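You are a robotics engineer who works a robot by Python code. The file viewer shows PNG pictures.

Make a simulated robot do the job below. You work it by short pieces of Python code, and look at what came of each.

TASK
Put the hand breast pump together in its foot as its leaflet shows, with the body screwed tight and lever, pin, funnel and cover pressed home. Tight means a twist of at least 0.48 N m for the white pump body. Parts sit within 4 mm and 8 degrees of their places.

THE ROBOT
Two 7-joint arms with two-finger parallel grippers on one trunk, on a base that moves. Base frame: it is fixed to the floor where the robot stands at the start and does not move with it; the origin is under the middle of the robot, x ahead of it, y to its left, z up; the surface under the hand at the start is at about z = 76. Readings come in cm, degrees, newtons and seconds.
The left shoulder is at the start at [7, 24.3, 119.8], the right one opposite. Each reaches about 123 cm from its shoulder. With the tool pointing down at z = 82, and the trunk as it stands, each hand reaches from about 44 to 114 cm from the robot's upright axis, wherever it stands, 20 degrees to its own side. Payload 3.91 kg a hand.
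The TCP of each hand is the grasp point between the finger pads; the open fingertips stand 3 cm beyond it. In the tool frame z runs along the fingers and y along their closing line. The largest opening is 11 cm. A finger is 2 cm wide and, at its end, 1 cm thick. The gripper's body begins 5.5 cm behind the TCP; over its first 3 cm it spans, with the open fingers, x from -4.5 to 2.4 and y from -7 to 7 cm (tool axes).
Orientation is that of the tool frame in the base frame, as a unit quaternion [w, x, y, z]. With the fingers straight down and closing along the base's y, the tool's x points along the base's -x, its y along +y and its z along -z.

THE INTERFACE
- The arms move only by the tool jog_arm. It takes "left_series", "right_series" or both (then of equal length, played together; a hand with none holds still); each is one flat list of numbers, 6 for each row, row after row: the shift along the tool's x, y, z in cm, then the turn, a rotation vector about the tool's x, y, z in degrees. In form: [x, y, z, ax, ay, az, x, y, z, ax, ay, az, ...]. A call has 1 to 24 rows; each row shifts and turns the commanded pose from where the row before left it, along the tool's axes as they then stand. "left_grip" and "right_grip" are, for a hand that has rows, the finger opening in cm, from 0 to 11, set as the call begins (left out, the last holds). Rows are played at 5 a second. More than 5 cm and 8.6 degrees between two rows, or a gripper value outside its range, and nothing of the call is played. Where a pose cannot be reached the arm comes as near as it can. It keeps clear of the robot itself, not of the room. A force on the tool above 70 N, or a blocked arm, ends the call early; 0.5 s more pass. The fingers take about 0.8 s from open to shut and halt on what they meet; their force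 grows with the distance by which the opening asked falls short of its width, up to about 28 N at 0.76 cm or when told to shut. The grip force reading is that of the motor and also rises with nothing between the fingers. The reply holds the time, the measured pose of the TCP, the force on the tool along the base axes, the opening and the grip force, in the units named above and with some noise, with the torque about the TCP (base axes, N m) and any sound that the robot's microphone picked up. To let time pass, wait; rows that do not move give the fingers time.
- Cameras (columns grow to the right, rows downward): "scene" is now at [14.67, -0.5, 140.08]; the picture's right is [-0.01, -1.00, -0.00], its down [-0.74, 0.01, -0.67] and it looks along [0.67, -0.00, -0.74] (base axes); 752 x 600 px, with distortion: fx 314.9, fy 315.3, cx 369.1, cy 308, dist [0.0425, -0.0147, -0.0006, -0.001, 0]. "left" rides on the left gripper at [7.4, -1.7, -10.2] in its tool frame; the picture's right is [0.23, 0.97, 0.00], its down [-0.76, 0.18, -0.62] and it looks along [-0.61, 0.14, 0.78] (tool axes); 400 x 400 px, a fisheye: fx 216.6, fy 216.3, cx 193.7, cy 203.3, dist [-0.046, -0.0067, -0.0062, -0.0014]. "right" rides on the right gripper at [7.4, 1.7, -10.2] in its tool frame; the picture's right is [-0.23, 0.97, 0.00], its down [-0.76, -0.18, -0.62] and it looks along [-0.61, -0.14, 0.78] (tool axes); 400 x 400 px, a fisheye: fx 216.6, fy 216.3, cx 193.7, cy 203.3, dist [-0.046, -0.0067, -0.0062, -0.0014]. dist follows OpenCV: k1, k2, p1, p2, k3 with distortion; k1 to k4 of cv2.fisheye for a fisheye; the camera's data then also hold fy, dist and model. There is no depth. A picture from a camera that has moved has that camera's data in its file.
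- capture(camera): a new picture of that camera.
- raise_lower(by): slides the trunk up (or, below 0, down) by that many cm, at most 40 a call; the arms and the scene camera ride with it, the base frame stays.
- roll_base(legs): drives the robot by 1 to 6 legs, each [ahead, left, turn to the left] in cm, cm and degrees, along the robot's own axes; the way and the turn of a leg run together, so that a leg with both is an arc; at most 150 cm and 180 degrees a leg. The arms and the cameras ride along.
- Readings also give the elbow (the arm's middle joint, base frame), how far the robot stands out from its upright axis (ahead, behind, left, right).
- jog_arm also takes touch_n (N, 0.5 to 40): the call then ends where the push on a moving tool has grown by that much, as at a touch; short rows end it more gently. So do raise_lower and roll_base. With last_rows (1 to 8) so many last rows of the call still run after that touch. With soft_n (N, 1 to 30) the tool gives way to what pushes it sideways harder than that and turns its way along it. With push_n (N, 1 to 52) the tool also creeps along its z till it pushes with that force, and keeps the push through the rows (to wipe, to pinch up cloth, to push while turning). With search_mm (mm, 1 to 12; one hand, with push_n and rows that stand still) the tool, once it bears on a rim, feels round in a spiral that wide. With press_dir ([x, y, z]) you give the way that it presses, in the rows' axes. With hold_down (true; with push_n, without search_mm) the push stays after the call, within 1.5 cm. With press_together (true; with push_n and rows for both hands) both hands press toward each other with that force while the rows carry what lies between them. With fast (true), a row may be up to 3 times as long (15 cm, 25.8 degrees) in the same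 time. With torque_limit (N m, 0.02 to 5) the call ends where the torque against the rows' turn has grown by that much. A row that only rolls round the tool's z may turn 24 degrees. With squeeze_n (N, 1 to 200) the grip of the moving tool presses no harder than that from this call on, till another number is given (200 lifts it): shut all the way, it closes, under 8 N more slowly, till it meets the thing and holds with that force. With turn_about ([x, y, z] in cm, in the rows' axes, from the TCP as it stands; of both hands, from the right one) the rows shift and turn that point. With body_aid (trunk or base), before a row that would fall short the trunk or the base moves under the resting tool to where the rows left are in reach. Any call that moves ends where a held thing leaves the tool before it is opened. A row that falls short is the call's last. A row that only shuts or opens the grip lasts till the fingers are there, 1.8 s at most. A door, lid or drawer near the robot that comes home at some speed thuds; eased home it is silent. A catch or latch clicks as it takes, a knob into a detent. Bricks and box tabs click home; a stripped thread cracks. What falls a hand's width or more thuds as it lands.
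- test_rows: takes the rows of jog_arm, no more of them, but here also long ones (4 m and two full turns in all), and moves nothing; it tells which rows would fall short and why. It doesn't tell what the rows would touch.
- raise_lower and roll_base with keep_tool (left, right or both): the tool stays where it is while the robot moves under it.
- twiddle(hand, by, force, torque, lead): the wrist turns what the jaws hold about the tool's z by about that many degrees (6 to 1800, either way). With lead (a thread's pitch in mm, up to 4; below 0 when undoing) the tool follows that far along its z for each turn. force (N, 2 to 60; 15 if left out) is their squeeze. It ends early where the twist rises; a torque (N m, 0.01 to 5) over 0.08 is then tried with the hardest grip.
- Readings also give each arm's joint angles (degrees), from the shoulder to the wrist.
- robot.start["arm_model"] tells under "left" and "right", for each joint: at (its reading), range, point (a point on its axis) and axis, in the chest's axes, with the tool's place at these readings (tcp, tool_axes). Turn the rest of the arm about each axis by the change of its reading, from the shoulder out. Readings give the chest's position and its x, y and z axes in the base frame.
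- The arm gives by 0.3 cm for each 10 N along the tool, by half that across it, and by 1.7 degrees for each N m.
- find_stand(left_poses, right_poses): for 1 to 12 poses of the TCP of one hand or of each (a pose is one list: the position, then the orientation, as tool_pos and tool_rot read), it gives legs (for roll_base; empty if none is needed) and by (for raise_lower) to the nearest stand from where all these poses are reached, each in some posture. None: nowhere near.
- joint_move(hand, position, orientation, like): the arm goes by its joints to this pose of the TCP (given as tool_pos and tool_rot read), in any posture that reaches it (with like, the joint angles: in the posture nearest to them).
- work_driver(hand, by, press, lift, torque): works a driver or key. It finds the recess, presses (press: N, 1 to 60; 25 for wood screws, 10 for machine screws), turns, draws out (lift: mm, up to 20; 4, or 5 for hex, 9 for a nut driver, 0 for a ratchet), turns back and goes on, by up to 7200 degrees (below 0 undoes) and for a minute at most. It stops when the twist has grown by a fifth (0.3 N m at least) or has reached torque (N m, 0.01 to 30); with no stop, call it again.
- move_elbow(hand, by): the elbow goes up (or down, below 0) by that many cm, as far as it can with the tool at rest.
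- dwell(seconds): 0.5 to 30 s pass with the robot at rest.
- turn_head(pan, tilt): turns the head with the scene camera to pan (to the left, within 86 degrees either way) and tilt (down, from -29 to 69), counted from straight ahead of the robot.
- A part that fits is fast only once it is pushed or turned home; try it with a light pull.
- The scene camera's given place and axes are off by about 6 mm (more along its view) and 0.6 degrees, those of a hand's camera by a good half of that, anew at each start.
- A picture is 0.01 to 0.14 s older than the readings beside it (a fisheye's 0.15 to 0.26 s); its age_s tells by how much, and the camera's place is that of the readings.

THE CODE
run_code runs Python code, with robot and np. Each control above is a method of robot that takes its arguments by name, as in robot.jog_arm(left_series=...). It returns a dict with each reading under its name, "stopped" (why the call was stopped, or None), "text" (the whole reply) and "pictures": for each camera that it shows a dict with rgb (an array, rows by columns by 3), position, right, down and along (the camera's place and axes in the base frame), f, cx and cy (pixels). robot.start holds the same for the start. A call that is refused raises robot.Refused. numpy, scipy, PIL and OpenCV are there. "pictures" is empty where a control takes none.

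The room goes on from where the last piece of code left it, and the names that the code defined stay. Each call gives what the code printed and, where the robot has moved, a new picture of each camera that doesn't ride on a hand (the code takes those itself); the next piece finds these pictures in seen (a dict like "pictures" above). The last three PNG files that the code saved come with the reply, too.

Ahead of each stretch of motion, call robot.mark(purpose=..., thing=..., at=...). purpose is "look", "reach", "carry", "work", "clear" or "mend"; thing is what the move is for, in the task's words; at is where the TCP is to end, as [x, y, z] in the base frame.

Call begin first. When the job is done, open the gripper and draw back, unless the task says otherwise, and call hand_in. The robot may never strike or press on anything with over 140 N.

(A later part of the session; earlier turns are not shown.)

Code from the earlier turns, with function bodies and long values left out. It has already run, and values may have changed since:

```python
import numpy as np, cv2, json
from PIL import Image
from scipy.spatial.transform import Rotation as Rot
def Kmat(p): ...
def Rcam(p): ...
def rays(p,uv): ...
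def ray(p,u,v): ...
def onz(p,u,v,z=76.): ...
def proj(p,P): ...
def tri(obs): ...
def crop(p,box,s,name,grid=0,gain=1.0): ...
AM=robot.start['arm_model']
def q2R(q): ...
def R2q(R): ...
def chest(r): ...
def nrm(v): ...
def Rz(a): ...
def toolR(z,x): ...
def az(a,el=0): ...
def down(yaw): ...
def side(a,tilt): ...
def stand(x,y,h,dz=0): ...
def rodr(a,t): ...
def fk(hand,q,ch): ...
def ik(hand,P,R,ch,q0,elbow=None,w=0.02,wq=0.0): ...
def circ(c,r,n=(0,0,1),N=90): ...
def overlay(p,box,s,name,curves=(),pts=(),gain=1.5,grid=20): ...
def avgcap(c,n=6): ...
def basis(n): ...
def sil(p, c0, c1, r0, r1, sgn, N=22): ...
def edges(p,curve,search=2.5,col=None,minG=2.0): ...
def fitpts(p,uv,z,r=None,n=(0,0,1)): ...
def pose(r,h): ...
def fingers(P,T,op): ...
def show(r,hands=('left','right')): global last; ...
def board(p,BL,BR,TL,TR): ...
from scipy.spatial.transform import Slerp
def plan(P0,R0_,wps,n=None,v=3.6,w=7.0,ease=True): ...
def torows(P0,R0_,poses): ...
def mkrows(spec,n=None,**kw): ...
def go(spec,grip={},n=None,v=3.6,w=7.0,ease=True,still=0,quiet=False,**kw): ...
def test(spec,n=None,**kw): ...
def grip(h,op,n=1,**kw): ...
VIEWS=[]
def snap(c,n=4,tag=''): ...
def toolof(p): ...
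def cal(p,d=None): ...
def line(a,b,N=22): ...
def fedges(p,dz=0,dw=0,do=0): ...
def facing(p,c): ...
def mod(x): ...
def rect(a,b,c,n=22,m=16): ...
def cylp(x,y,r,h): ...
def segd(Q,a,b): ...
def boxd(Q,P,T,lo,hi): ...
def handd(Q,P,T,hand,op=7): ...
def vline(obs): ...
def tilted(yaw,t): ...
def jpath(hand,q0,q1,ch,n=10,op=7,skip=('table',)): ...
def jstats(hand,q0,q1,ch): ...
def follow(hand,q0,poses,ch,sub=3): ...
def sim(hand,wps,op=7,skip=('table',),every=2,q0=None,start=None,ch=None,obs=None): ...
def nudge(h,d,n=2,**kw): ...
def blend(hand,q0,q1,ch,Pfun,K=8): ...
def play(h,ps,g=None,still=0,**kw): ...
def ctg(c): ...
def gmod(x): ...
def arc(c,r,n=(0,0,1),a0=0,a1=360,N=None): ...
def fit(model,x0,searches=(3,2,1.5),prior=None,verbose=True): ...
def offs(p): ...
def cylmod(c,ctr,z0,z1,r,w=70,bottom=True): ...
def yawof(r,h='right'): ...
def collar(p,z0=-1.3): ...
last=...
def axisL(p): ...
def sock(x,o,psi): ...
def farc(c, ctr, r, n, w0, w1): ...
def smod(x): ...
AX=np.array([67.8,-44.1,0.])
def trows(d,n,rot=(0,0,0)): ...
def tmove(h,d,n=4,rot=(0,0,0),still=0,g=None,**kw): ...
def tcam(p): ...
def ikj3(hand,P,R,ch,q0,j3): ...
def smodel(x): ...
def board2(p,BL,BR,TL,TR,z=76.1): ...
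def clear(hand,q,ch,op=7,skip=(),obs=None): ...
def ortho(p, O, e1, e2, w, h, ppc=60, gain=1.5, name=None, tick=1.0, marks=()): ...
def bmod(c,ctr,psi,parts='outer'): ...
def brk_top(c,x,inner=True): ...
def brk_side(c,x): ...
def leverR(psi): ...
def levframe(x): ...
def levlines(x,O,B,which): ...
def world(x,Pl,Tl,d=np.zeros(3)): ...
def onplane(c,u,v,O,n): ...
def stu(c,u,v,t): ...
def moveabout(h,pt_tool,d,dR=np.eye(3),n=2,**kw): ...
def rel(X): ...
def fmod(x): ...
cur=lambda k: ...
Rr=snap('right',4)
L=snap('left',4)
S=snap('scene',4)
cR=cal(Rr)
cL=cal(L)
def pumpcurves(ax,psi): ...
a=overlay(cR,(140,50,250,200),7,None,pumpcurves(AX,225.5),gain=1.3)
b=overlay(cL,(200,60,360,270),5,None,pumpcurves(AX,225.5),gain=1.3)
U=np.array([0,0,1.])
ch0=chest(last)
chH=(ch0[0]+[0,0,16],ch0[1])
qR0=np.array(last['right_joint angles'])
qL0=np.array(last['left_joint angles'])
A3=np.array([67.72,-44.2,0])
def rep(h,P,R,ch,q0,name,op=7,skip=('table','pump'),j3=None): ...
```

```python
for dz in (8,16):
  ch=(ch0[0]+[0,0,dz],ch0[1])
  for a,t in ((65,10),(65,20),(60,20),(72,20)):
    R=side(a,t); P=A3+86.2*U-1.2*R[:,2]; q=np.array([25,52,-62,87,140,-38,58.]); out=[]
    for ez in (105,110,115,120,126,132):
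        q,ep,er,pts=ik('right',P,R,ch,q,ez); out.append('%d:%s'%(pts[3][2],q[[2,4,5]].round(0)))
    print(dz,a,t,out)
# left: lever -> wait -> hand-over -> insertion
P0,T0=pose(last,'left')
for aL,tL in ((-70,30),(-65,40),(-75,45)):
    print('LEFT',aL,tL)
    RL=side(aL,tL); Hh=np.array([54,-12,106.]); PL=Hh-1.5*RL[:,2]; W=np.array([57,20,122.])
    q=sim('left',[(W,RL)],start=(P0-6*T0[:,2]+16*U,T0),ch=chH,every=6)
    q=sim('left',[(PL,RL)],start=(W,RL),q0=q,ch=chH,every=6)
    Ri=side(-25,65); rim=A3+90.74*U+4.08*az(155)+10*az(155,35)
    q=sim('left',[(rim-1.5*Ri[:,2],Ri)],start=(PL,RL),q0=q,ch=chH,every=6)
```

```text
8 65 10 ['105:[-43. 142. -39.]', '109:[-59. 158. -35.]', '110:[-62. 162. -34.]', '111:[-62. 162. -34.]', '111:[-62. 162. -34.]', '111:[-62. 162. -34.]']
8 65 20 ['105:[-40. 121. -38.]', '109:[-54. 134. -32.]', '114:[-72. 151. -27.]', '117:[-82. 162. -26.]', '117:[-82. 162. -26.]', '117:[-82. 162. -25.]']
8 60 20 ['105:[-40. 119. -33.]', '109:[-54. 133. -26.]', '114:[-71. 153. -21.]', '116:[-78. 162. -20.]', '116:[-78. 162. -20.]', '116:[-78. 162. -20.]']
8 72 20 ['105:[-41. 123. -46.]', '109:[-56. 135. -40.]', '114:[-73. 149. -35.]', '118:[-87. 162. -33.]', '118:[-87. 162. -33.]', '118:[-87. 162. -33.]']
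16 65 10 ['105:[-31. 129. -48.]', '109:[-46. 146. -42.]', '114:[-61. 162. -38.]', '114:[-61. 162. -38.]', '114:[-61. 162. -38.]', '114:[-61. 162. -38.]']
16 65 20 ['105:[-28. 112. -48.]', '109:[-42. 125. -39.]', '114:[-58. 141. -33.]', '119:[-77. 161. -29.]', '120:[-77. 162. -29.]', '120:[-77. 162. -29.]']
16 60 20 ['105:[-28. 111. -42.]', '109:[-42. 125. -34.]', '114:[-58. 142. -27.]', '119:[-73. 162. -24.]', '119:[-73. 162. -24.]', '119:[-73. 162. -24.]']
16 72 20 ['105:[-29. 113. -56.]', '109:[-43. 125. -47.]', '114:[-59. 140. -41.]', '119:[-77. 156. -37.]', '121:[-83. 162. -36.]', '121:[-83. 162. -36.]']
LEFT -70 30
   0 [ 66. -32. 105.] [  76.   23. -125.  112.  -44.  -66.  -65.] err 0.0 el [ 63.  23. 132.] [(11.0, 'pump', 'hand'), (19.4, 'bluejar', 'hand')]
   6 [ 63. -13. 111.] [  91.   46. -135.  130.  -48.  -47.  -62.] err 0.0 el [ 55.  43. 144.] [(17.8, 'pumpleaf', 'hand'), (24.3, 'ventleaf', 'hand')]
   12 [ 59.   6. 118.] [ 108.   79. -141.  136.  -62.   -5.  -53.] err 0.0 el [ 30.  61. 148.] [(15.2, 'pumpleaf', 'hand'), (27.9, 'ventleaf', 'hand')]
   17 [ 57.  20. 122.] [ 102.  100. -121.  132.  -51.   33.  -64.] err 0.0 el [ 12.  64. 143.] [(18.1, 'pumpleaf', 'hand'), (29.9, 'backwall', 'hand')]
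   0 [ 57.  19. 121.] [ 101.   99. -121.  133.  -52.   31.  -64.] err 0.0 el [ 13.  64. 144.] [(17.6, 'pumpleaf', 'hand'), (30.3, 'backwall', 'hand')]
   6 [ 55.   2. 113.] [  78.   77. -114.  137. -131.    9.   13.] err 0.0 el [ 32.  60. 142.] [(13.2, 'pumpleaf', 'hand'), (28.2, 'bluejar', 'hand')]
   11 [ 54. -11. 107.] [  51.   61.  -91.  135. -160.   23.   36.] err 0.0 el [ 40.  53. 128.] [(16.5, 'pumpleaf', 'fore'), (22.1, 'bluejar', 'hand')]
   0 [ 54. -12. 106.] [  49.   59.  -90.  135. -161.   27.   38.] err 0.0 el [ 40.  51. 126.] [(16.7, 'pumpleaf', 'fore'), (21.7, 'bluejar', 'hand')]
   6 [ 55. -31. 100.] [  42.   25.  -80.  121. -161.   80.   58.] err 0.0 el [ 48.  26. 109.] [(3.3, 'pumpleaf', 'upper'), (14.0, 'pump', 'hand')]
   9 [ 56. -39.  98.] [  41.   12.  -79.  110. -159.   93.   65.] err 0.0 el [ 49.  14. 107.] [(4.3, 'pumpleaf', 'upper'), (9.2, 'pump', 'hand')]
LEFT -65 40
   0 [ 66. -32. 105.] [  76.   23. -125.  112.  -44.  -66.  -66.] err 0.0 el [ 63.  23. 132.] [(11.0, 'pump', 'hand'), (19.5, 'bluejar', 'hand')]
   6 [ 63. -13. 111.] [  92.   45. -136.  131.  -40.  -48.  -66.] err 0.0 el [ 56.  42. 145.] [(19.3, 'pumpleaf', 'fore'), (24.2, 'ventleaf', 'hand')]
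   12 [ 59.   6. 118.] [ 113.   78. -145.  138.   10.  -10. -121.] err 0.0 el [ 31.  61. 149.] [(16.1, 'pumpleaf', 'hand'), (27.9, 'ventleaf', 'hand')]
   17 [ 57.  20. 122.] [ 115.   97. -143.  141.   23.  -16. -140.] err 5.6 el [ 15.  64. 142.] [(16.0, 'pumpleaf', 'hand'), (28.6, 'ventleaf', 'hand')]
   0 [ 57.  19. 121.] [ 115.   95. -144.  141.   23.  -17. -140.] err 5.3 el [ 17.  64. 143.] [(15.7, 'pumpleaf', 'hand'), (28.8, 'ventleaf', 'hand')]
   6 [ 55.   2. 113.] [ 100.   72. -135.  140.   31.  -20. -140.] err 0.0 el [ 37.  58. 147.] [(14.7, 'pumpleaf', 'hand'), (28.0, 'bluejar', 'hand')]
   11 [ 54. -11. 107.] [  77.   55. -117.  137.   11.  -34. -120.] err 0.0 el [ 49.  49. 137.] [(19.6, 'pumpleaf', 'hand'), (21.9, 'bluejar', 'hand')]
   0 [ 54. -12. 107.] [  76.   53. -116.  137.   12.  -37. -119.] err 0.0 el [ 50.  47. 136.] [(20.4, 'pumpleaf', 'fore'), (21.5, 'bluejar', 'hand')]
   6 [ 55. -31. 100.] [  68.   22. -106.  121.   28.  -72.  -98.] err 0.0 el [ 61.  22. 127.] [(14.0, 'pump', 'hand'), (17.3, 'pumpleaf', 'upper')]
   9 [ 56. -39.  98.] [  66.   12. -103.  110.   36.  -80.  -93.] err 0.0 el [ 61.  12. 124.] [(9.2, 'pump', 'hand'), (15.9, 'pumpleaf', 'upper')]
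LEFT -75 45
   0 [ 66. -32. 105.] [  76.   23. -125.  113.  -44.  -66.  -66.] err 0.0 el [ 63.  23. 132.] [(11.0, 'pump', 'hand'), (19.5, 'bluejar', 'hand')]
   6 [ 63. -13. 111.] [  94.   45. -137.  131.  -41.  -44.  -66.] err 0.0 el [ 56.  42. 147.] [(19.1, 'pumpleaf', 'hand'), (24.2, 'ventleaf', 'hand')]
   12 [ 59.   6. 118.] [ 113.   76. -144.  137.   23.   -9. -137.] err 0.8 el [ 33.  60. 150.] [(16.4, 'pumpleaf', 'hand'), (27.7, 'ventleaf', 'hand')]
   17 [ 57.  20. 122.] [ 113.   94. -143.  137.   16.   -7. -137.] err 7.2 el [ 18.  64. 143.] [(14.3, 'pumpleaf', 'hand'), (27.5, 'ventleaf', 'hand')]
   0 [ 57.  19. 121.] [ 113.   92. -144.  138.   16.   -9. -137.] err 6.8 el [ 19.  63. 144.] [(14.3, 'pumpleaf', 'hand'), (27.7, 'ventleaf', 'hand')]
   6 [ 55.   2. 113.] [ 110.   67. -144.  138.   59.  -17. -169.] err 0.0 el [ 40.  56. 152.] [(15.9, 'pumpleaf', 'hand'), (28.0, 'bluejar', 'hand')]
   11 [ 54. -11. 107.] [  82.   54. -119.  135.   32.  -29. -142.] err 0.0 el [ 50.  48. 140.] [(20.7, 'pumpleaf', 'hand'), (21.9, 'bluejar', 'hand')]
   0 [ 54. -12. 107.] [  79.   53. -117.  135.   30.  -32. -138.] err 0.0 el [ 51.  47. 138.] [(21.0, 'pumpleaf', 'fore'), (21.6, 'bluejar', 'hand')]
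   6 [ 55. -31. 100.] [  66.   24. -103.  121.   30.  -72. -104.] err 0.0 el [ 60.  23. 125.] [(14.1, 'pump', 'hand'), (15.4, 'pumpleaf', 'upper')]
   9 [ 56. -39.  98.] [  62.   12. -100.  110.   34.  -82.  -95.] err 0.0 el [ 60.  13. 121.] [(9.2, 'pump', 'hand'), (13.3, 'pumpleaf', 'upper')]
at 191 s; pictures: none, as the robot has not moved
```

```python
P0,T0=pose(last,'left'); PR0,TR0=pose(last,'right')
piv=np.array([67.56,-44.26,0]); turn=Rz(-70)
PR1=piv+turn@(PR0-piv); TR1=turn@TR0
q=sim('right',[(PR1,TR1)],every=20,skip=('table','pump')); qR1=ik('right',PR1+16*U,TR1,chH,q,wq=0.002)[0]
qRt=q.copy()
for yaw in (0,30):
    print('RIGHT to funnel',yaw)
    Fp=np.array([54.28,10.3,83.7])
    qF=sim('right',[(np.array([55,-8,104.]),down(yaw*0.7-8)),(Fp+[-0.5,-3,9],down(yaw)),(Fp,down(yaw))],start=(PR1+16*U,TR1),q0=qRt,ch=chH,every=5,op=4)
    for aL,Hh in ((-55,[56,-14,113.]),):
        Hh=np.array(Hh); zR=az(aL+180,0)
        Rh=Rot.from_rotvec(np.radians(90)*nrm(np.cross([0,0,-1.],zR))).as_matrix()@down(yaw)
        print(' handover x',Rh[:,0].round(2))
        qH=sim('right',[(Fp+[0,-3,9],down(yaw)),(Hh-7.6*zR,Rh)],start=(Fp,down(yaw)),q0=qF,ch=chH,every=4,op=3)
        Rs=side(65,20); Ps=A3+86.2*U-1.2*Rs[:,2]
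        print(' to hold')
        q=sim('right',[(Hh-13*zR,Rh),(np.array([58,-50,106.]),Slerp([0,1],Rot.from_matrix([Rh,Rs]))(0.6).as_matrix()),(Ps-9*Rs[:,2],Rs),(Ps,Rs)],start=(Hh-7.6*zR,Rh),q0=qH,ch=chH,every=4)
for aL,tL,W in ((-55,30,[66,0,124.]),(-50,30,[68,-3,122.])):
    print('LEFT',aL,tL)
    RL=side(aL,tL); Hh=np.array([56,-14,113.]); PL=Hh-1.5*RL[:,2]; W=np.array(W)
    q=sim('left',[(W,RL)],start=(P0-6*T0[:,2]+16*U,T0),ch=chH,every=6)
    q=sim('left',[(PL,RL)],start=(W,RL),q0=q,ch=chH,every=6)
    Ri=side(-25,65); rim=A3+90.74*U+4.08*az(155)+10*az(155,35)
    q=sim('left',[(rim-1.5*Ri[:,2],Ri)],start=(PL,RL),q0=q,ch=chH,every=6)
```

```text
0 [ 67. -45.  98.] [ 60.  56. -70. 118.  72. -84.  11.] err 0.0 el [ 32. -84. 115.] [(9.9, 'clearbottle', 'hand'), (13.9, 'rightwall', 'upper')]
   11 [ 67. -44.  98.] [ 57.  52. -67. 120.  62. -95.  81.] err 0.0 el [ 34. -82. 112.] [(12.8, 'clearbottle', 'hand'), (15.6, 'rightwall', 'upper')]
RIGHT to funnel 0
   0 [ 66. -43. 114.] [ 57.  51. -67. 121.  62. -95.  82.] err 0.0 el [ 34. -82. 128.] [(16.0, 'pump', 'hand'), (16.0, 'rightwall', 'upper')]
   5 [ 60. -26. 111.] [  56.   38.  -72.  125.   60. -101.   91.] err 0.0 el [ 42. -72. 122.] [(20.3, 'pump', 'hand'), (23.5, 'rightwall', 'upper')]
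   10 [ 55. -11. 105.] [  53.   22.  -79.  119.   57. -102.   93.] err 0.0 el [ 47. -60. 116.] [(19.8, 'bluejar', 'hand'), (20.9, 'greenjar', 'hand')]
   15 [54.  4. 97.] [ 50.   7. -87. 104.  51. -97.  89.] err 0.0 el [ 49. -46. 112.] [(9.8, 'pumpleaf', 'hand'), (11.8, 'bluejar', 'hand')]
   20 [54. 10. 84.] [ 45.  -0. -92.  87.  45. -86.  83.] err 0.0 el [ 46. -39. 109.] [(2.2, 'pumpleaf', 'hand'), (9.4, 'bluejar', 'hand')]
 handover x [-0.67 -0.47  0.57]
   0 [54. 10. 85.] [ 46.   1. -92.  89.  46. -88.  84.] err 0.0 el [ 46. -39. 109.] [(2.6, 'pumpleaf', 'hand'), (10.2, 'bluejar', 'hand')]
   4 [54.  5. 97.] [ 48.   9. -82. 103.  57. -89.  82.] err 0.0 el [ 47. -47. 111.] [(9.8, 'pumpleaf', 'hand'), (12.0, 'bluejar', 'hand')]
   8 [ 56.  -2. 105.] [ 43.  19. -67. 109.  80. -82.  71.] err 0.0 el [ 42. -57. 109.] [(18.3, 'bluejar', 'hand'), (18.8, 'pumpleaf', 'hand')]
   12 [ 58. -11. 111.] [ 35.  26. -53. 107. 107. -81.  57.] err 0.0 el [ 36. -62. 107.] [(18.8, 'pump', 'fore'), (24.6, 'bluejar', 'hand')]
   16 [ 60. -20. 113.] [ 29.  28. -43. 101. 129. -87.  48.] err 0.0 el [ 31. -64. 105.] [(12.8, 'pump', 'fore'), (22.7, 'clearbottle', 'hand')]
 to hold
   0 [ 61. -21. 113.] [ 29.  28. -42.  99. 130. -89.  47.] err 0.0 el [ 31. -64. 105.] [(12.6, 'pump', 'fore'), (22.0, 'clearbottle', 'hand')]
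   4 [ 62. -35. 112.] [ 23.  40. -35. 101. 136. -83.  54.] err 0.0 el [ 24. -73. 109.] [(9.3, 'pump', 'hand'), (17.5, 'clearbottle', 'hand')]
   8 [ 58. -48. 108.] [ 10.  55. -28. 103. 141. -71.  61.] err 0.0 el [ 12. -82. 115.] [(14.2, 'pump', 'hand'), (19.2, 'clearbottle', 'hand')]
   12 [ 60. -52.  98.] [  6.  57. -31. 100. 138. -54.  72.] err 0.0 el [  9. -83. 116.] [(5.9, 'pump', 'hand'), (12.8, 'clearbottle', 'hand')]
   16 [ 65. -51.  88.] [ 12.  52. -40.  92. 130. -42.  84.] err 0.0 el [ 13. -80. 113.] [(1.6, 'pump', 'hand'), (7.0, 'clearbottle', 'hand')]
   18 [ 67. -45.  87.] [ 15.  48. -43.  91. 126. -39.  87.] err 0.0 el [ 16. -78. 110.] [(0.9, 'pump', 'hand'), (5.5, 'clearbottle', 'hand')]
RIGHT to funnel 30
   0 [ 66. -43. 114.] [ 57.  52. -67. 121.  62. -95.  81.] err 0.0 el [ 34. -82. 128.] [(16.0, 'pump', 'hand'), (16.0, 'rightwall', 'upper')]
   5 [ 60. -26. 111.] [  57.   38.  -74.  125.   61. -100.   81.] err 0.0 el [ 42. -73. 123.] [(20.1, 'pump', 'hand'), (23.1, 'rightwall', 'upper')]
   10 [ 55. -11. 105.] [  55.   23.  -81.  119.   58. -100.   75.] err 0.0 el [ 48. -60. 118.] [(19.8, 'bluejar', 'hand'), (21.2, 'greenjar', 'hand')]
   15 [54.  4. 97.] [ 53.   7. -90. 104.  54. -94.  64.] err 0.0 el [ 50. -46. 114.] [(8.6, 'pumpleaf', 'hand'), (11.8, 'bluejar', 'hand')]
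   20 [54. 10. 84.] [ 48.  -0. -96.  87.  49. -84.  56.] err 0.0 el [ 48. -39. 110.] [(1.5, 'pumpleaf', 'hand'), (9.3, 'bluejar', 'hand')]
 handover x [-0.82 -0.57  0.09]
   0 [54. 10. 85.] [ 49.   0. -95.  89.  49. -85.  56.] err 0.0 el [ 48. -39. 111.] [(1.8, 'pumpleaf', 'hand'), (10.1, 'bluejar', 'hand')]
   4 [54.  5. 97.] [ 51.   9. -86. 103.  60. -86.  55.] err 0.0 el [ 49. -48. 113.] [(8.8, 'pumpleaf', 'hand'), (12.0, 'bluejar', 'hand')]
   8 [ 56.  -2. 105.] [ 46.  20. -72. 109.  83. -78.  41.] err 0.0 el [ 44. -58. 112.] [(18.3, 'bluejar', 'hand'), (19.1, 'pumpleaf', 'hand')]
   12 [ 58. -11. 111.] [ 39.  28. -57. 107. 110. -78.  26.] err 0.0 el [ 37. -64. 109.] [(19.1, 'pump', 'fore'), (23.7, 'ventleaf', 'hand')]
   16 [ 60. -20. 113.] [ 31.  30. -47. 101. 132. -85.  15.] err 0.0 el [ 32. -66. 107.] [(13.1, 'pump', 'hand'), (22.3, 'ventleaf', 'hand')]
 to hold
   0 [ 61. -21. 113.] [ 32.  31. -47.  99. 133. -86.  15.] err 0.0 el [ 32. -66. 107.] [(12.9, 'pump', 'fore'), (22.0, 'clearbottle', 'hand')]
   4 [ 62. -33. 112.] [ 28.  41. -42.  99. 141. -82.  23.] err 0.0 el [ 26. -74. 110.] [(8.3, 'pump', 'hand'), (16.6, 'clearbottle', 'hand')]
   8 [ 59. -45. 109.] [ 18.  55. -38. 102. 150. -72.  34.] err 0.0 el [ 16. -82. 116.] [(11.4, 'pump', 'hand'), (19.2, 'rightwall', 'upper')]
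   12 [ 58. -51. 105.] [ 12.  63. -39. 103. 154. -58.  46.] err 0.0 el [ 11. -86. 121.] [(12.3, 'pump', 'hand'), (16.6, 'rightwall', 'upper')]
   16 [ 62. -53.  94.] [ 15.  61. -47.  96. 149. -44.  63.] err 0.0 el [ 12. -85. 119.] [(3.6, 'pump', 'hand'), (10.0, 'clearbottle', 'hand')]
   20 [ 67. -47.  87.] [ 23.  54. -57.  91. 141. -34.  77.] err 0.0 el [ 18. -82. 115.] [(0.9, 'pump', 'hand'), (5.8, 'clearbottle', 'hand')]
   21 [ 67. -45.  87.] [ 23.  52. -58.  91. 140. -33.  78.] err 0.0 el [ 19. -81. 115.] [(0.9, 'pump', 'hand'), (5.5, 'clearbottle', 'hand')]
LEFT -55 30
   0 [ 66. -32. 106.] [  76.   23. -124.  112.  -44.  -66.  -66.] err 0.0 el [ 63.  23. 132.] [(11.0, 'pump', 'hand'), (19.8, 'bluejar', 'hand')]
   6 [ 66. -15. 115.] [  95.   43. -132.  130.  -31.  -46.  -67.] err 0.0 el [ 57.  41. 148.] [(23.3, 'pumpleaf', 'hand'), (23.4, 'ventleaf', 'hand')]
   12 [ 66.   0. 124.] [ 121.   64. -145.  136.    3.  -17.  -93.] err 0.0 el [ 41.  55. 157.] [(25.2, 'pumpleaf', 'hand'), (26.0, 'backwall', 'hand')]
   0 [ 65.  -1. 123.] [ 118.   63. -143.  136.    2.  -19.  -93.] err 0.0 el [ 42.  54. 156.] [(24.7, 'pumpleaf', 'hand'), (26.9, 'backwall', 'hand')]
   6 [ 55. -13. 114.] [  92.   49. -130.  141.  -12.  -44.  -85.] err 0.0 el [ 54.  45. 146.] [(23.5, 'pumpleaf', 'hand'), (26.8, 'backwall', 'upper')]
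   0 [ 55. -14. 113.] [  92.   46. -130.  140.  -10.  -47.  -85.] err 0.0 el [ 55.  43. 145.] [(24.4, 'pumpleaf', 'hand'), (25.7, 'backwall', 'upper')]
   6 [ 56. -32. 102.] [  85.   15. -122.  122.   29.  -66.  -78.] err 0.0 el [ 66.  15. 140.] [(14.0, 'pump', 'hand'), (19.2, 'spider', 'hand')]
   9 [ 56. -39.  98.] [  81.    6. -119.  110.   43.  -69.  -78.] err 0.0 el [ 65.   7. 137.] [(9.2, 'pump', 'hand'), (17.4, 'spider', 'hand')]
LEFT -50 30
   0 [ 66. -32. 106.] [  76.   23. -124.  112.  -43.  -66.  -66.] err 0.0 el [ 63.  23. 132.] [(11.0, 'pump', 'hand'), (19.8, 'bluejar', 'hand')]
   6 [ 67. -15. 115.] [  95.   43. -131.  129.  -27.  -47.  -68.] err 0.0 el [ 57.  40. 148.] [(22.3, 'ventleaf', 'hand'), (23.9, 'pumpleaf', 'fore')]
   11 [ 68.  -3. 122.] [ 118.   56. -145.  134.   -8.  -26.  -76.] err 0.0 el [ 46.  50. 159.] [(24.5, 'ventleaf', 'hand'), (24.6, 'backwall', 'hand')]
   0 [ 67.  -4. 121.] [ 117.   55. -144.  135.   -9.  -27.  -76.] err 0.0 el [ 47.  50. 158.] [(24.5, 'pumpleaf', 'hand'), (24.9, 'ventleaf', 'hand')]
   6 [ 55. -13. 114.] [  98.   43. -138.  142.  -15.  -52.  -74.] err 0.0 el [ 57.  40. 150.] [(24.0, 'pumpleaf', 'hand'), (24.6, 'backwall', 'upper')]
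   0 [ 55. -14. 113.] [  97.   40. -137.  141.  -12.  -54.  -74.] err 0.0 el [ 58.  38. 149.] [(23.7, 'backwall', 'upper'), (24.9, 'pumpleaf', 'hand')]
   6 [ 56. -32. 102.] [  90.   11. -127.  122.   30.  -64.  -70.] err 0.0 el [ 66.  12. 144.] [(13.9, 'pump', 'hand'), (19.2, 'spider', 'hand')]
   9 [ 56. -39.  98.] [  87.    3. -124.  110.   46.  -64.  -73.] err 0.0 el [ 66.   4. 141.] [(9.2, 'pump', 'hand'), (17.4, 'spider', 'hand')]
at 191 s; pictures: none, as the robot has not moved
```

```python
P0,T0=pose(last,'left')
RL=side(-50,30); W=np.array([72,-3,105.])
wps=[(P0-3*T0[:,2],T0),(P0-6.5*T0[:,2]+0.7*U,T0),(np.array([66.5,-20,97.]),side(-48,14)),(W,RL)]
sim('left',wps,op=2.6,every=3)
ps=[(P0,T0)]*2+plan(P0,T0,wps)
print(len(ps))
robot.mark(purpose='clear',thing='lever',at=[float(x) for x in W])
r=play('left',ps,g=2.6); show(r,('right',))
```

```text
0 [ 70. -37.  89.] [  75.   18. -123.  106.  -43.  -64.  -64.] err 0.0 el [ 64.  19. 115.] [(1.3, 'pump', 'hand'), (4.1, 'spider', 'hand')]
   3 [ 66. -29.  92.] [  79.   27. -125.  118.  -40.  -63.  -65.] err 0.0 el [ 63.  27. 119.] [(7.1, 'bluejar', 'hand'), (7.4, 'pumpleaf', 'fore')]
   6 [ 67. -19.  97.] [  90.   39. -128.  127.  -31.  -51.  -64.] err 0.0 el [ 59.  37. 128.] [(9.4, 'pumpleaf', 'fore'), (12.0, 'greenjar', 'hand')]
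   9 [ 69. -10. 102.] [ 103.   49. -135.  131.  -21.  -37.  -67.] err 0.0 el [ 53.  45. 137.] [(11.4, 'pumpleaf', 'fore'), (15.2, 'ventleaf', 'hand')]
   12 [ 72.  -3. 105.] [ 117.   53. -145.  129.  -13.  -23.  -71.] err 0.0 el [ 48.  48. 143.] [(11.8, 'pumpleaf', 'hand'), (13.3, 'ventleaf', 'hand')]
15
t 195.5 stopped: None
left [72.0, -3.21, 105.02] [0.211, 0.785, -0.366, 0.453] F [-0.1, 0.2, 0.3] M [0.04, -0.01, -0.02] op 2.57 gf 0.0 q [109.9, 59.3, -133.4, 130.5, 4.9, -23.0, -92.8] el [45.7, 51.52, 137.92]
  > left joints allow a turn about the tool's z of: [100.0, -360.0]
t 195.5 stopped: None
right [67.34, -44.46, 97.97] [0.072, -0.38, 0.922, 0.03] F [0.1, 0.6, -0.5] M [0.0, -0.04, 0.0] op 1.33 gf 28.0 q [60.9, 56.7, -70.0, 119.6, 72.4, -84.5, 9.1] el [31.97, -84.59, 115.03]
  > left joints allow a turn about the tool's z of: [100.0, -360.0]
at 196 s; pictures: scene
```

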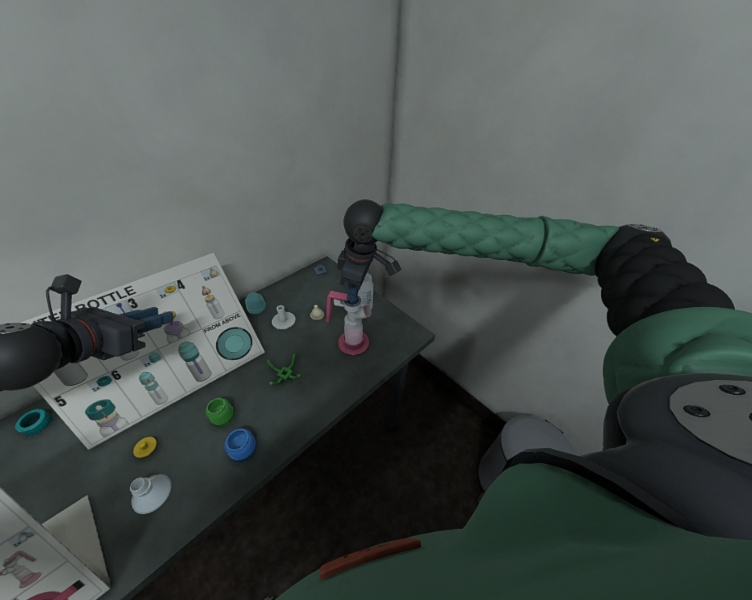

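```python
Rr=snap('right',4,'before turn'); cR=cal(Rr)
def mod(x):
    a=np.array([x[0],x[1],0.]); top=a+np.array([x[3],x[4],0.])
    e=a+(top-a)*0.84+4.08*az(x[2])+90.74*U
    return [(cR,farc(cR,top+93.45*U,2.25,U,-65,65)),(cR,farc(cR,a+76.4*U,4.59,U,-90,90)),(cR,arc(e,1.65,az(x[2],35)))]
x=fit(mod,[67.75,-44.15,225.5,0,0])
overlay(cR,(140,50,250,200),7,'h.png',[m[1] for m in mod(x)],gain=1.3)
P,T=toolof(Rr); ptl=T.T@(np.array([x[0]+x[3],x[1]+x[4],95.3])-P); print('pin in tool',ptl.round(2),'offs',offs(Rr).round(2))
```

```text
fit [ 67.74 -44.15 227.47  -0.03   0.02] rms 0.37 n [24, 36, 50]
pin in tool [-0.18 -0.04  2.7 ] offs [0.08 0.07 0.03]
at 196 s; pictures: h.png
```

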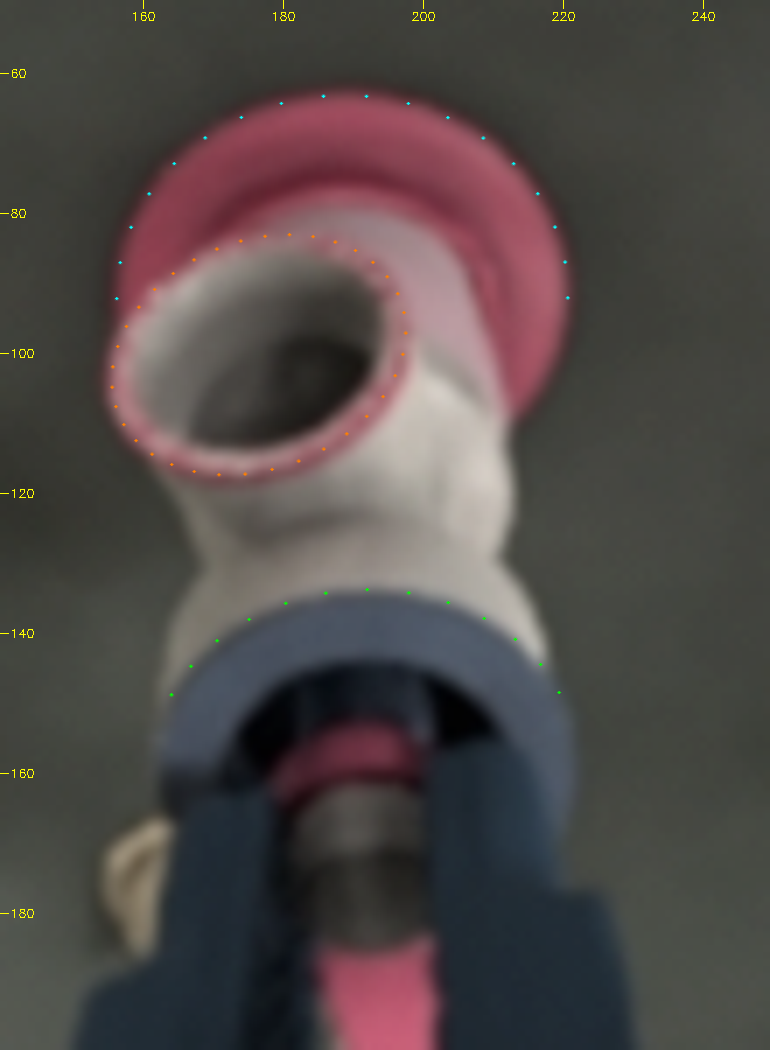

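```python
P,T=pose(last,'right'); v=T.T@np.array([0,0,-1.])
steps=np.array([3,6,8,8,8,8,8,8,7,5,3.]); print(steps.sum())
rows=[]
for s in steps: rows+=[0,0,0]+[float(k) for k in v*s]
rows+=[0.]*6*3
robot.mark(purpose='work',thing='pump',at=[float(k) for k in P])
r=robot.jog_arm(right_series=rows,turn_about=[-0.18,-0.04,2.7],torque_limit=0.25); show(r,('right',))
print(yawof(r))
Rr=snap('right',4,'after turn'); crop(Rr,(100,30,300,230),4,'h.png',grid=20,gain=1.3)
```

```text
72.0
t 199.1 stopped: None
right [67.07, -43.77, 98.01] [0.076, 0.232, 0.969, -0.019] F [-0.4, -0.7, -0.6] M [-0.02, -0.01, -0.03] op 1.33 gf 27.9 q [56.8, 52.3, -65.5, 120.9, 62.3, -96.5, 83.1] el [33.57, -82.3, 111.91]
  > left_mean force: [0.12, 0.16, -0.24]
  > right_mean force: [0.07, 0.06, -0.22]
  > right joints allow a turn about the tool's z of: [100.0, -260.0]
-26.921727841870915
at 199 s; pictures: scene, h.png
```

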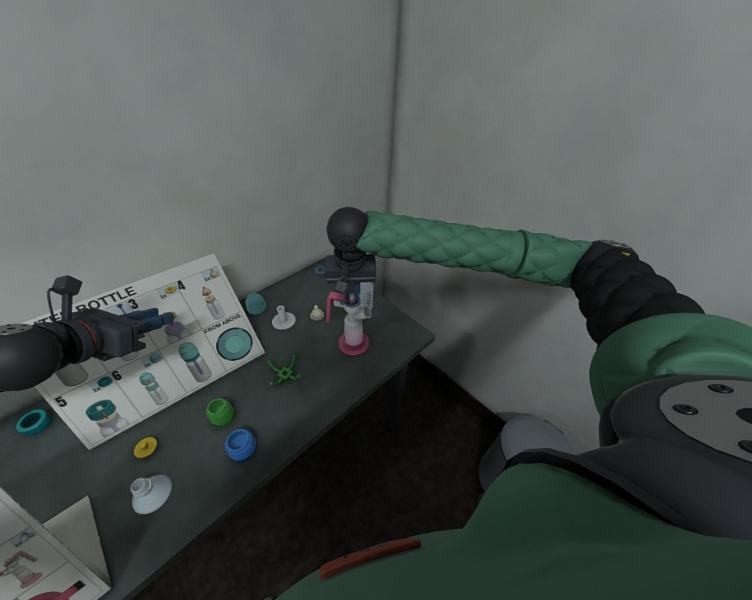

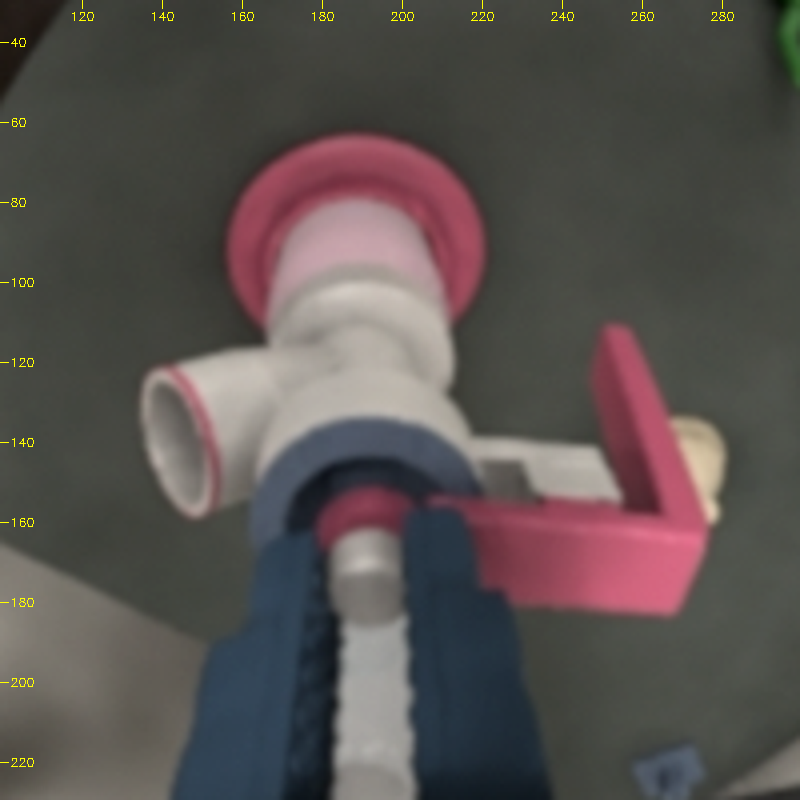

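```python
R0p=Rr
P,T=pose(last,'right')
robot.mark(purpose='work',thing='pin',at=[float(k) for k in P+0.35*U])
r=nudge('right',[0,0,0.35],n=2,still=5,touch_n=4)
Rr=snap('right',4,'pin pulled')
a=crop(R0p,(125,50,285,200),5,None,grid=10,gain=1.3); b=crop(Rr,(125,50,285,200),5,None,grid=10,gain=1.3)
Image.fromarray(np.hstack([a,b])).save('h.png')
d=np.abs(R0p['rgb'].astype(float)-Rr['rgb'].astype(float))*5; crop(d,(125,50,285,200),5,'s.png')
```

```text
t 200.7 stopped: None
right [67.0, -43.81, 98.23] [0.076, 0.233, 0.969, -0.02] F [-0.2, -0.3, -0.3] M [-0.04, 0.0, 0.01] op 1.33 gf 27.9 q [56.9, 52.3, -65.3, 121.1, 62.5, -96.7, 83.2] el [33.69, -82.52, 111.93]
  > left_mean force: [0.16, -0.1, 0.29]
  > right_mean force: [0.24, -0.24, -0.36]
  > right joints allow a turn about the tool's z of: [100.0, -260.0]
at 201 s; pictures: scene, h.png, s.png
```

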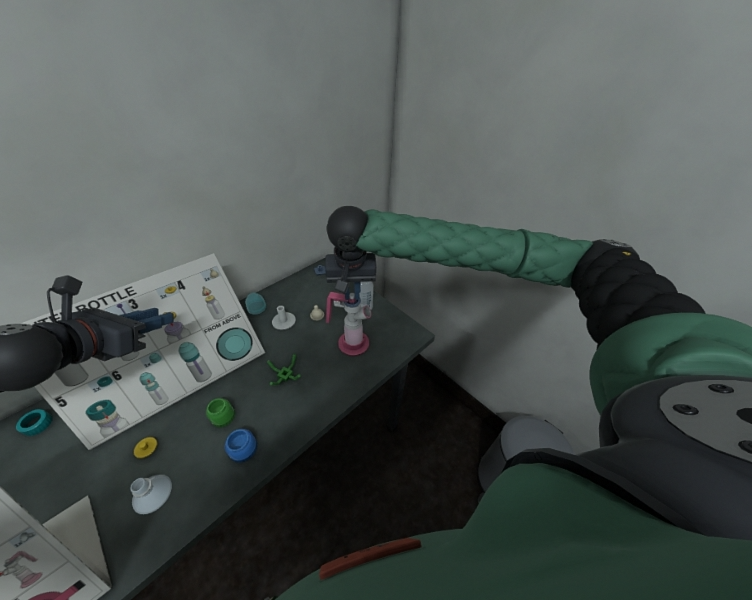

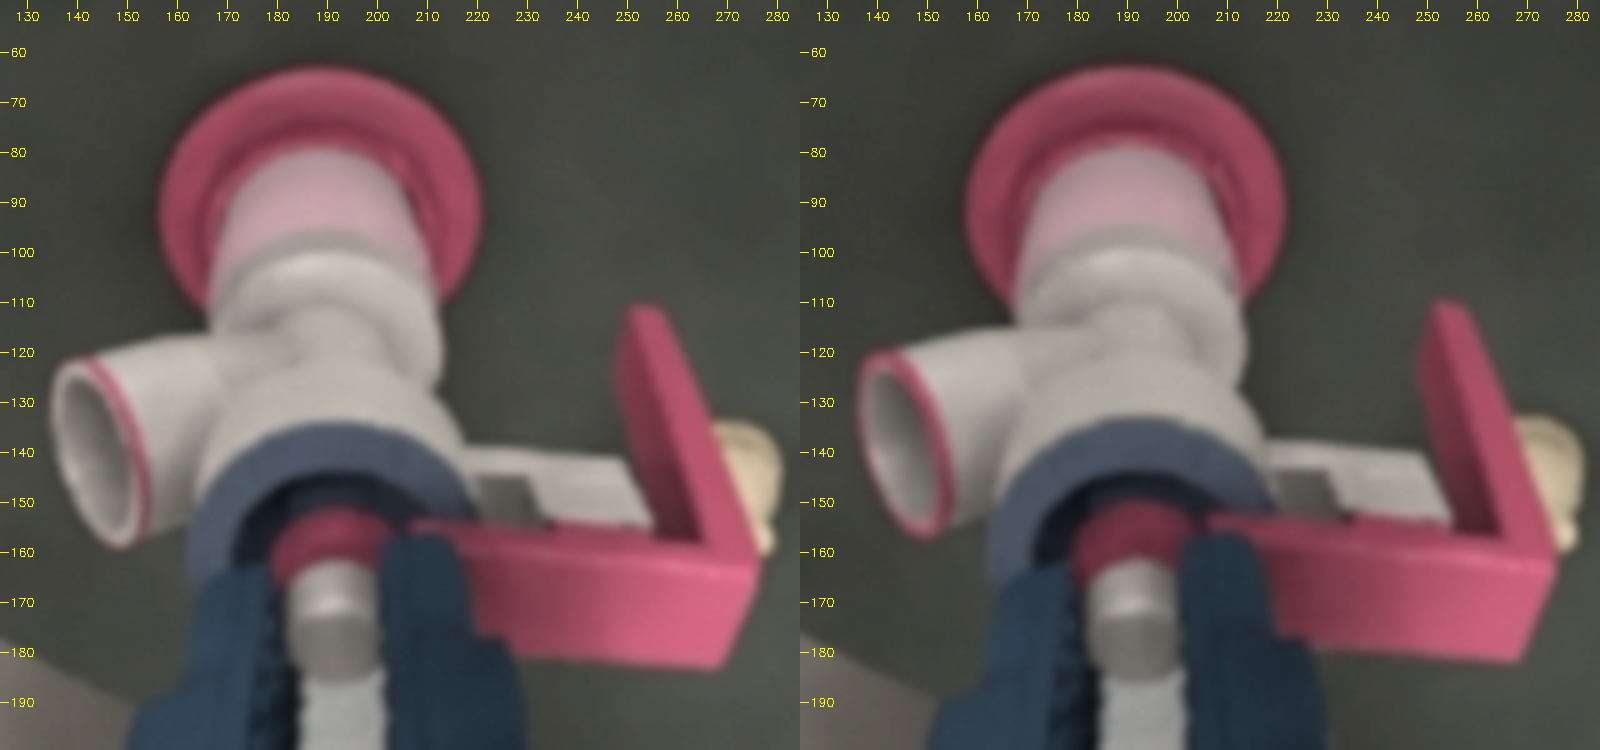

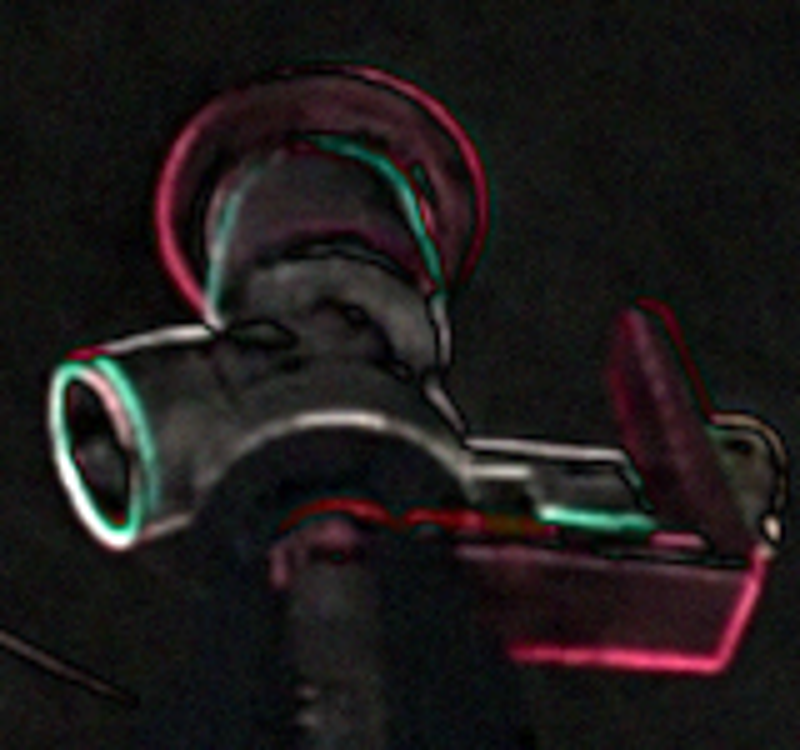

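```python
L=snap('left',6,'pump far'); cL=cal(L)
print(proj(cL,[67.74,-44.15,94]))
ims=[crop(VIEWS[i],(255,30,355,150),5,None,grid=10,gain=1.4) for i in (68,70,72,78)]
Image.fromarray(np.vstack([np.hstack(ims[:2]),np.hstack(ims[2:])])).save('h.png')
for i in (64,65,66,67,69,71,77): print(i,VIEWS[i]['tag'],VIEWS[i]['tool'][0],VIEWS[i]['op'])
ims=[crop(VIEWS[i],(150,110,240,210),5,None,grid=10,gain=1.4) for i in (65,66,67,69,71,77)]
Image.fromarray(np.vstack([np.hstack(ims[:3]),np.hstack(ims[3:])])).save('s.png')
u,v=proj(cL,[67.74,-44.15,90])[0].astype(int); crop(L,(u-45,v-45,u+45,v+45),9,'t.png',grid=10,gain=1.4)
```

```text
[[329.59271451 123.89586834]]
64 over pin [102.53 -49.33  86.03] 3.37
65 at pin [102.84 -49.47  82.12] 3.37
66 pin gripped [102.88 -49.52  82.09] 1.37
67 pin over eye [ 67.4  -44.23 101.93] 1.37
69 pin at eye [ 66.95 -44.55 100.66] 1.37
71 pin lowered [ 67.07 -44.65  97.95] 1.37
77  [ 67.07 -44.65  97.95] 1.37
at 201 s; pictures: h.png, s.png, t.png
```

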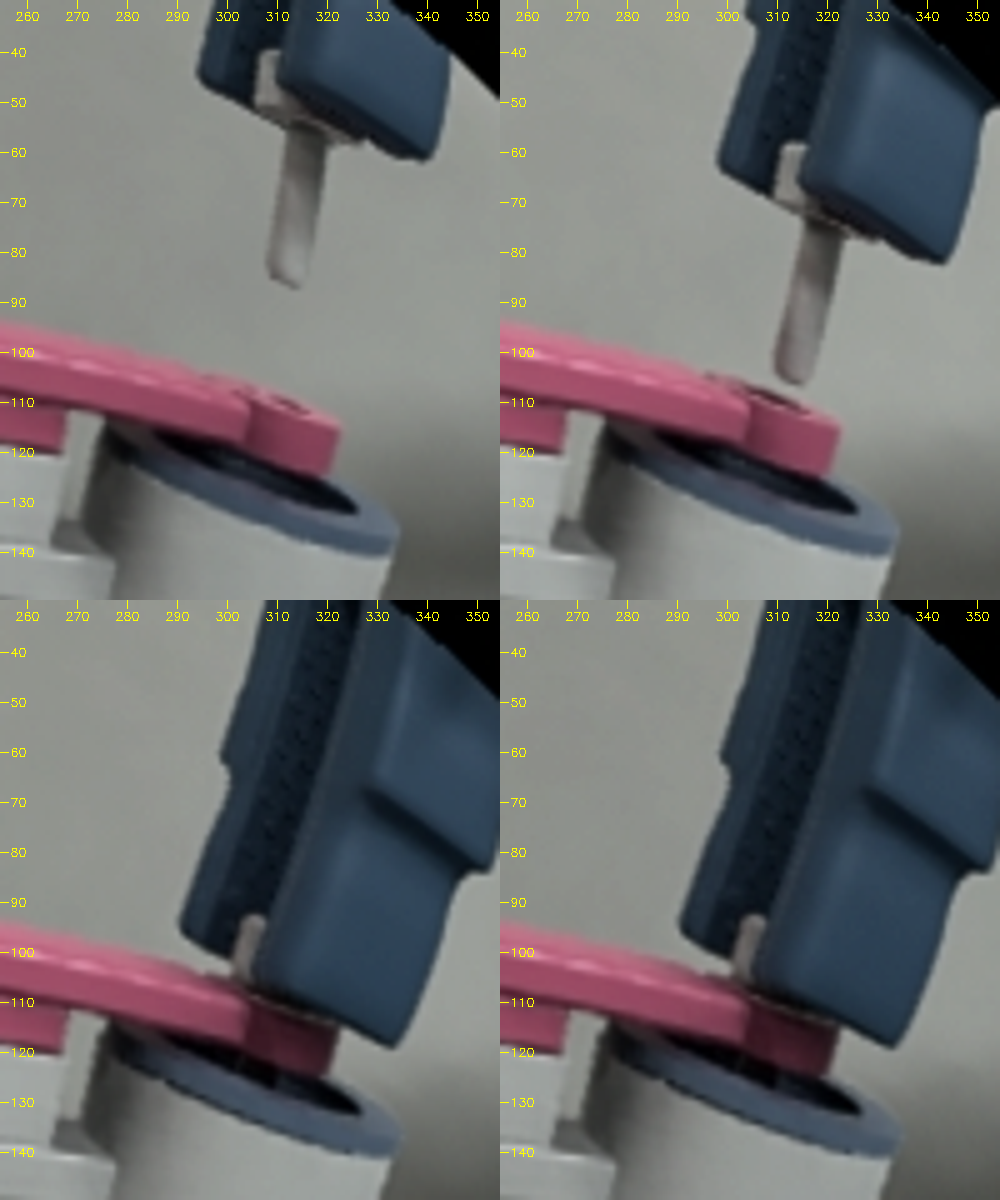

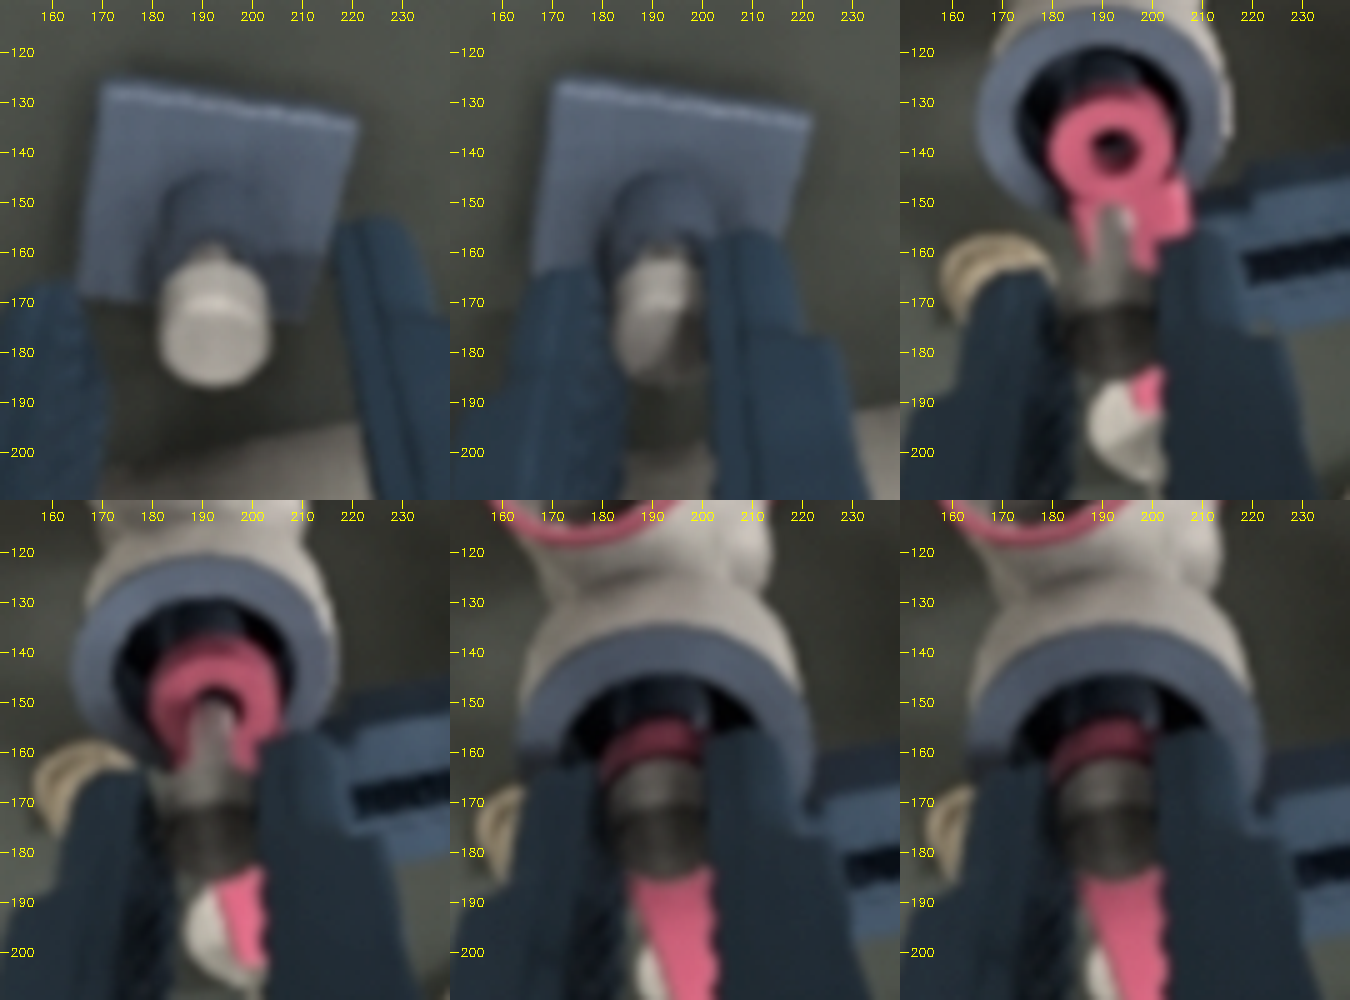

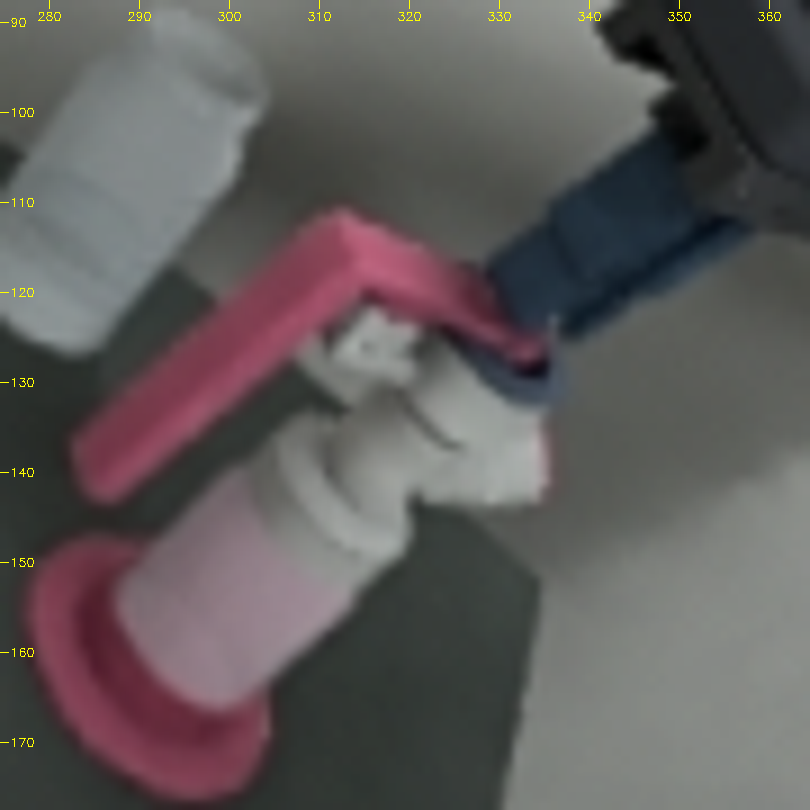

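```python
P,T=pose(last,'right'); v=T.T@np.array([0,0,1.])
steps=np.array([3,6,8,8.4,8.4,8.4,8.4,8,6,3.4]); print(steps.sum())
rows=[]
for s in steps: rows+=[0,0,0]+[float(k) for k in v*s]
robot.mark(purpose='mend',thing='pin',at=[67.3,-44.4,97.8])
r=robot.jog_arm(right_series=rows,turn_about=[-0.18,-0.04,2.7],torque_limit=0.25); show(r,('right',))
P,T=pose(last,'right'); d=T.T@np.array([0,0,-0.1])
r=robot.jog_arm(right_series=([float(k) for k in d]+[0,0,0])*10,touch_n=14); show(r,('right',))
Rr=snap('right',4,'pin pressed again')
a=crop(VIEWS[77],(125,50,285,200),5,None,grid=10,gain=1.3); b=crop(Rr,(125,50,285,200),5,None,grid=10,gain=1.3)
Image.fromarray(np.hstack([a,b])).save('h.png')
```

```text
68.0
t 203.3 stopped: None
right [67.15, -44.48, 98.31] [0.074, -0.346, 0.935, 0.027] F [0.0, -0.4, -1.1] M [-0.02, 0.01, -0.01] op 1.33 gf 27.1 q [61.1, 56.7, -69.5, 120.1, 72.0, -85.1, 13.5] el [31.78, -84.53, 114.95]
  > right joints allow a turn about the tool's z of: [160.0, -180.0]
t 206.2 stopped: stopped in row 10 (right hand): the force on the tool changed by as much as was asked; the commanded pose now lies on the row's line, as far along as the tool got
right [66.99, -44.53, 97.89] [0.075, -0.349, 0.934, 0.028] F [0.0, 0.3, 2.8] M [0.03, 0.01, 0.01] op 1.33 gf 28.3 q [60.6, 56.8, -69.4, 120.1, 71.8, -84.6, 13.1] el [31.78, -84.7, 114.9]
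  > right joints allow a turn about the tool's z of: [160.0, -180.0]
  > stopped in row 10 (right hand): the force on the tool changed by as much as was asked; the commanded pose now lies on the row's line, as far along as the tool got
at 206 s; pictures: scene, h.png
```

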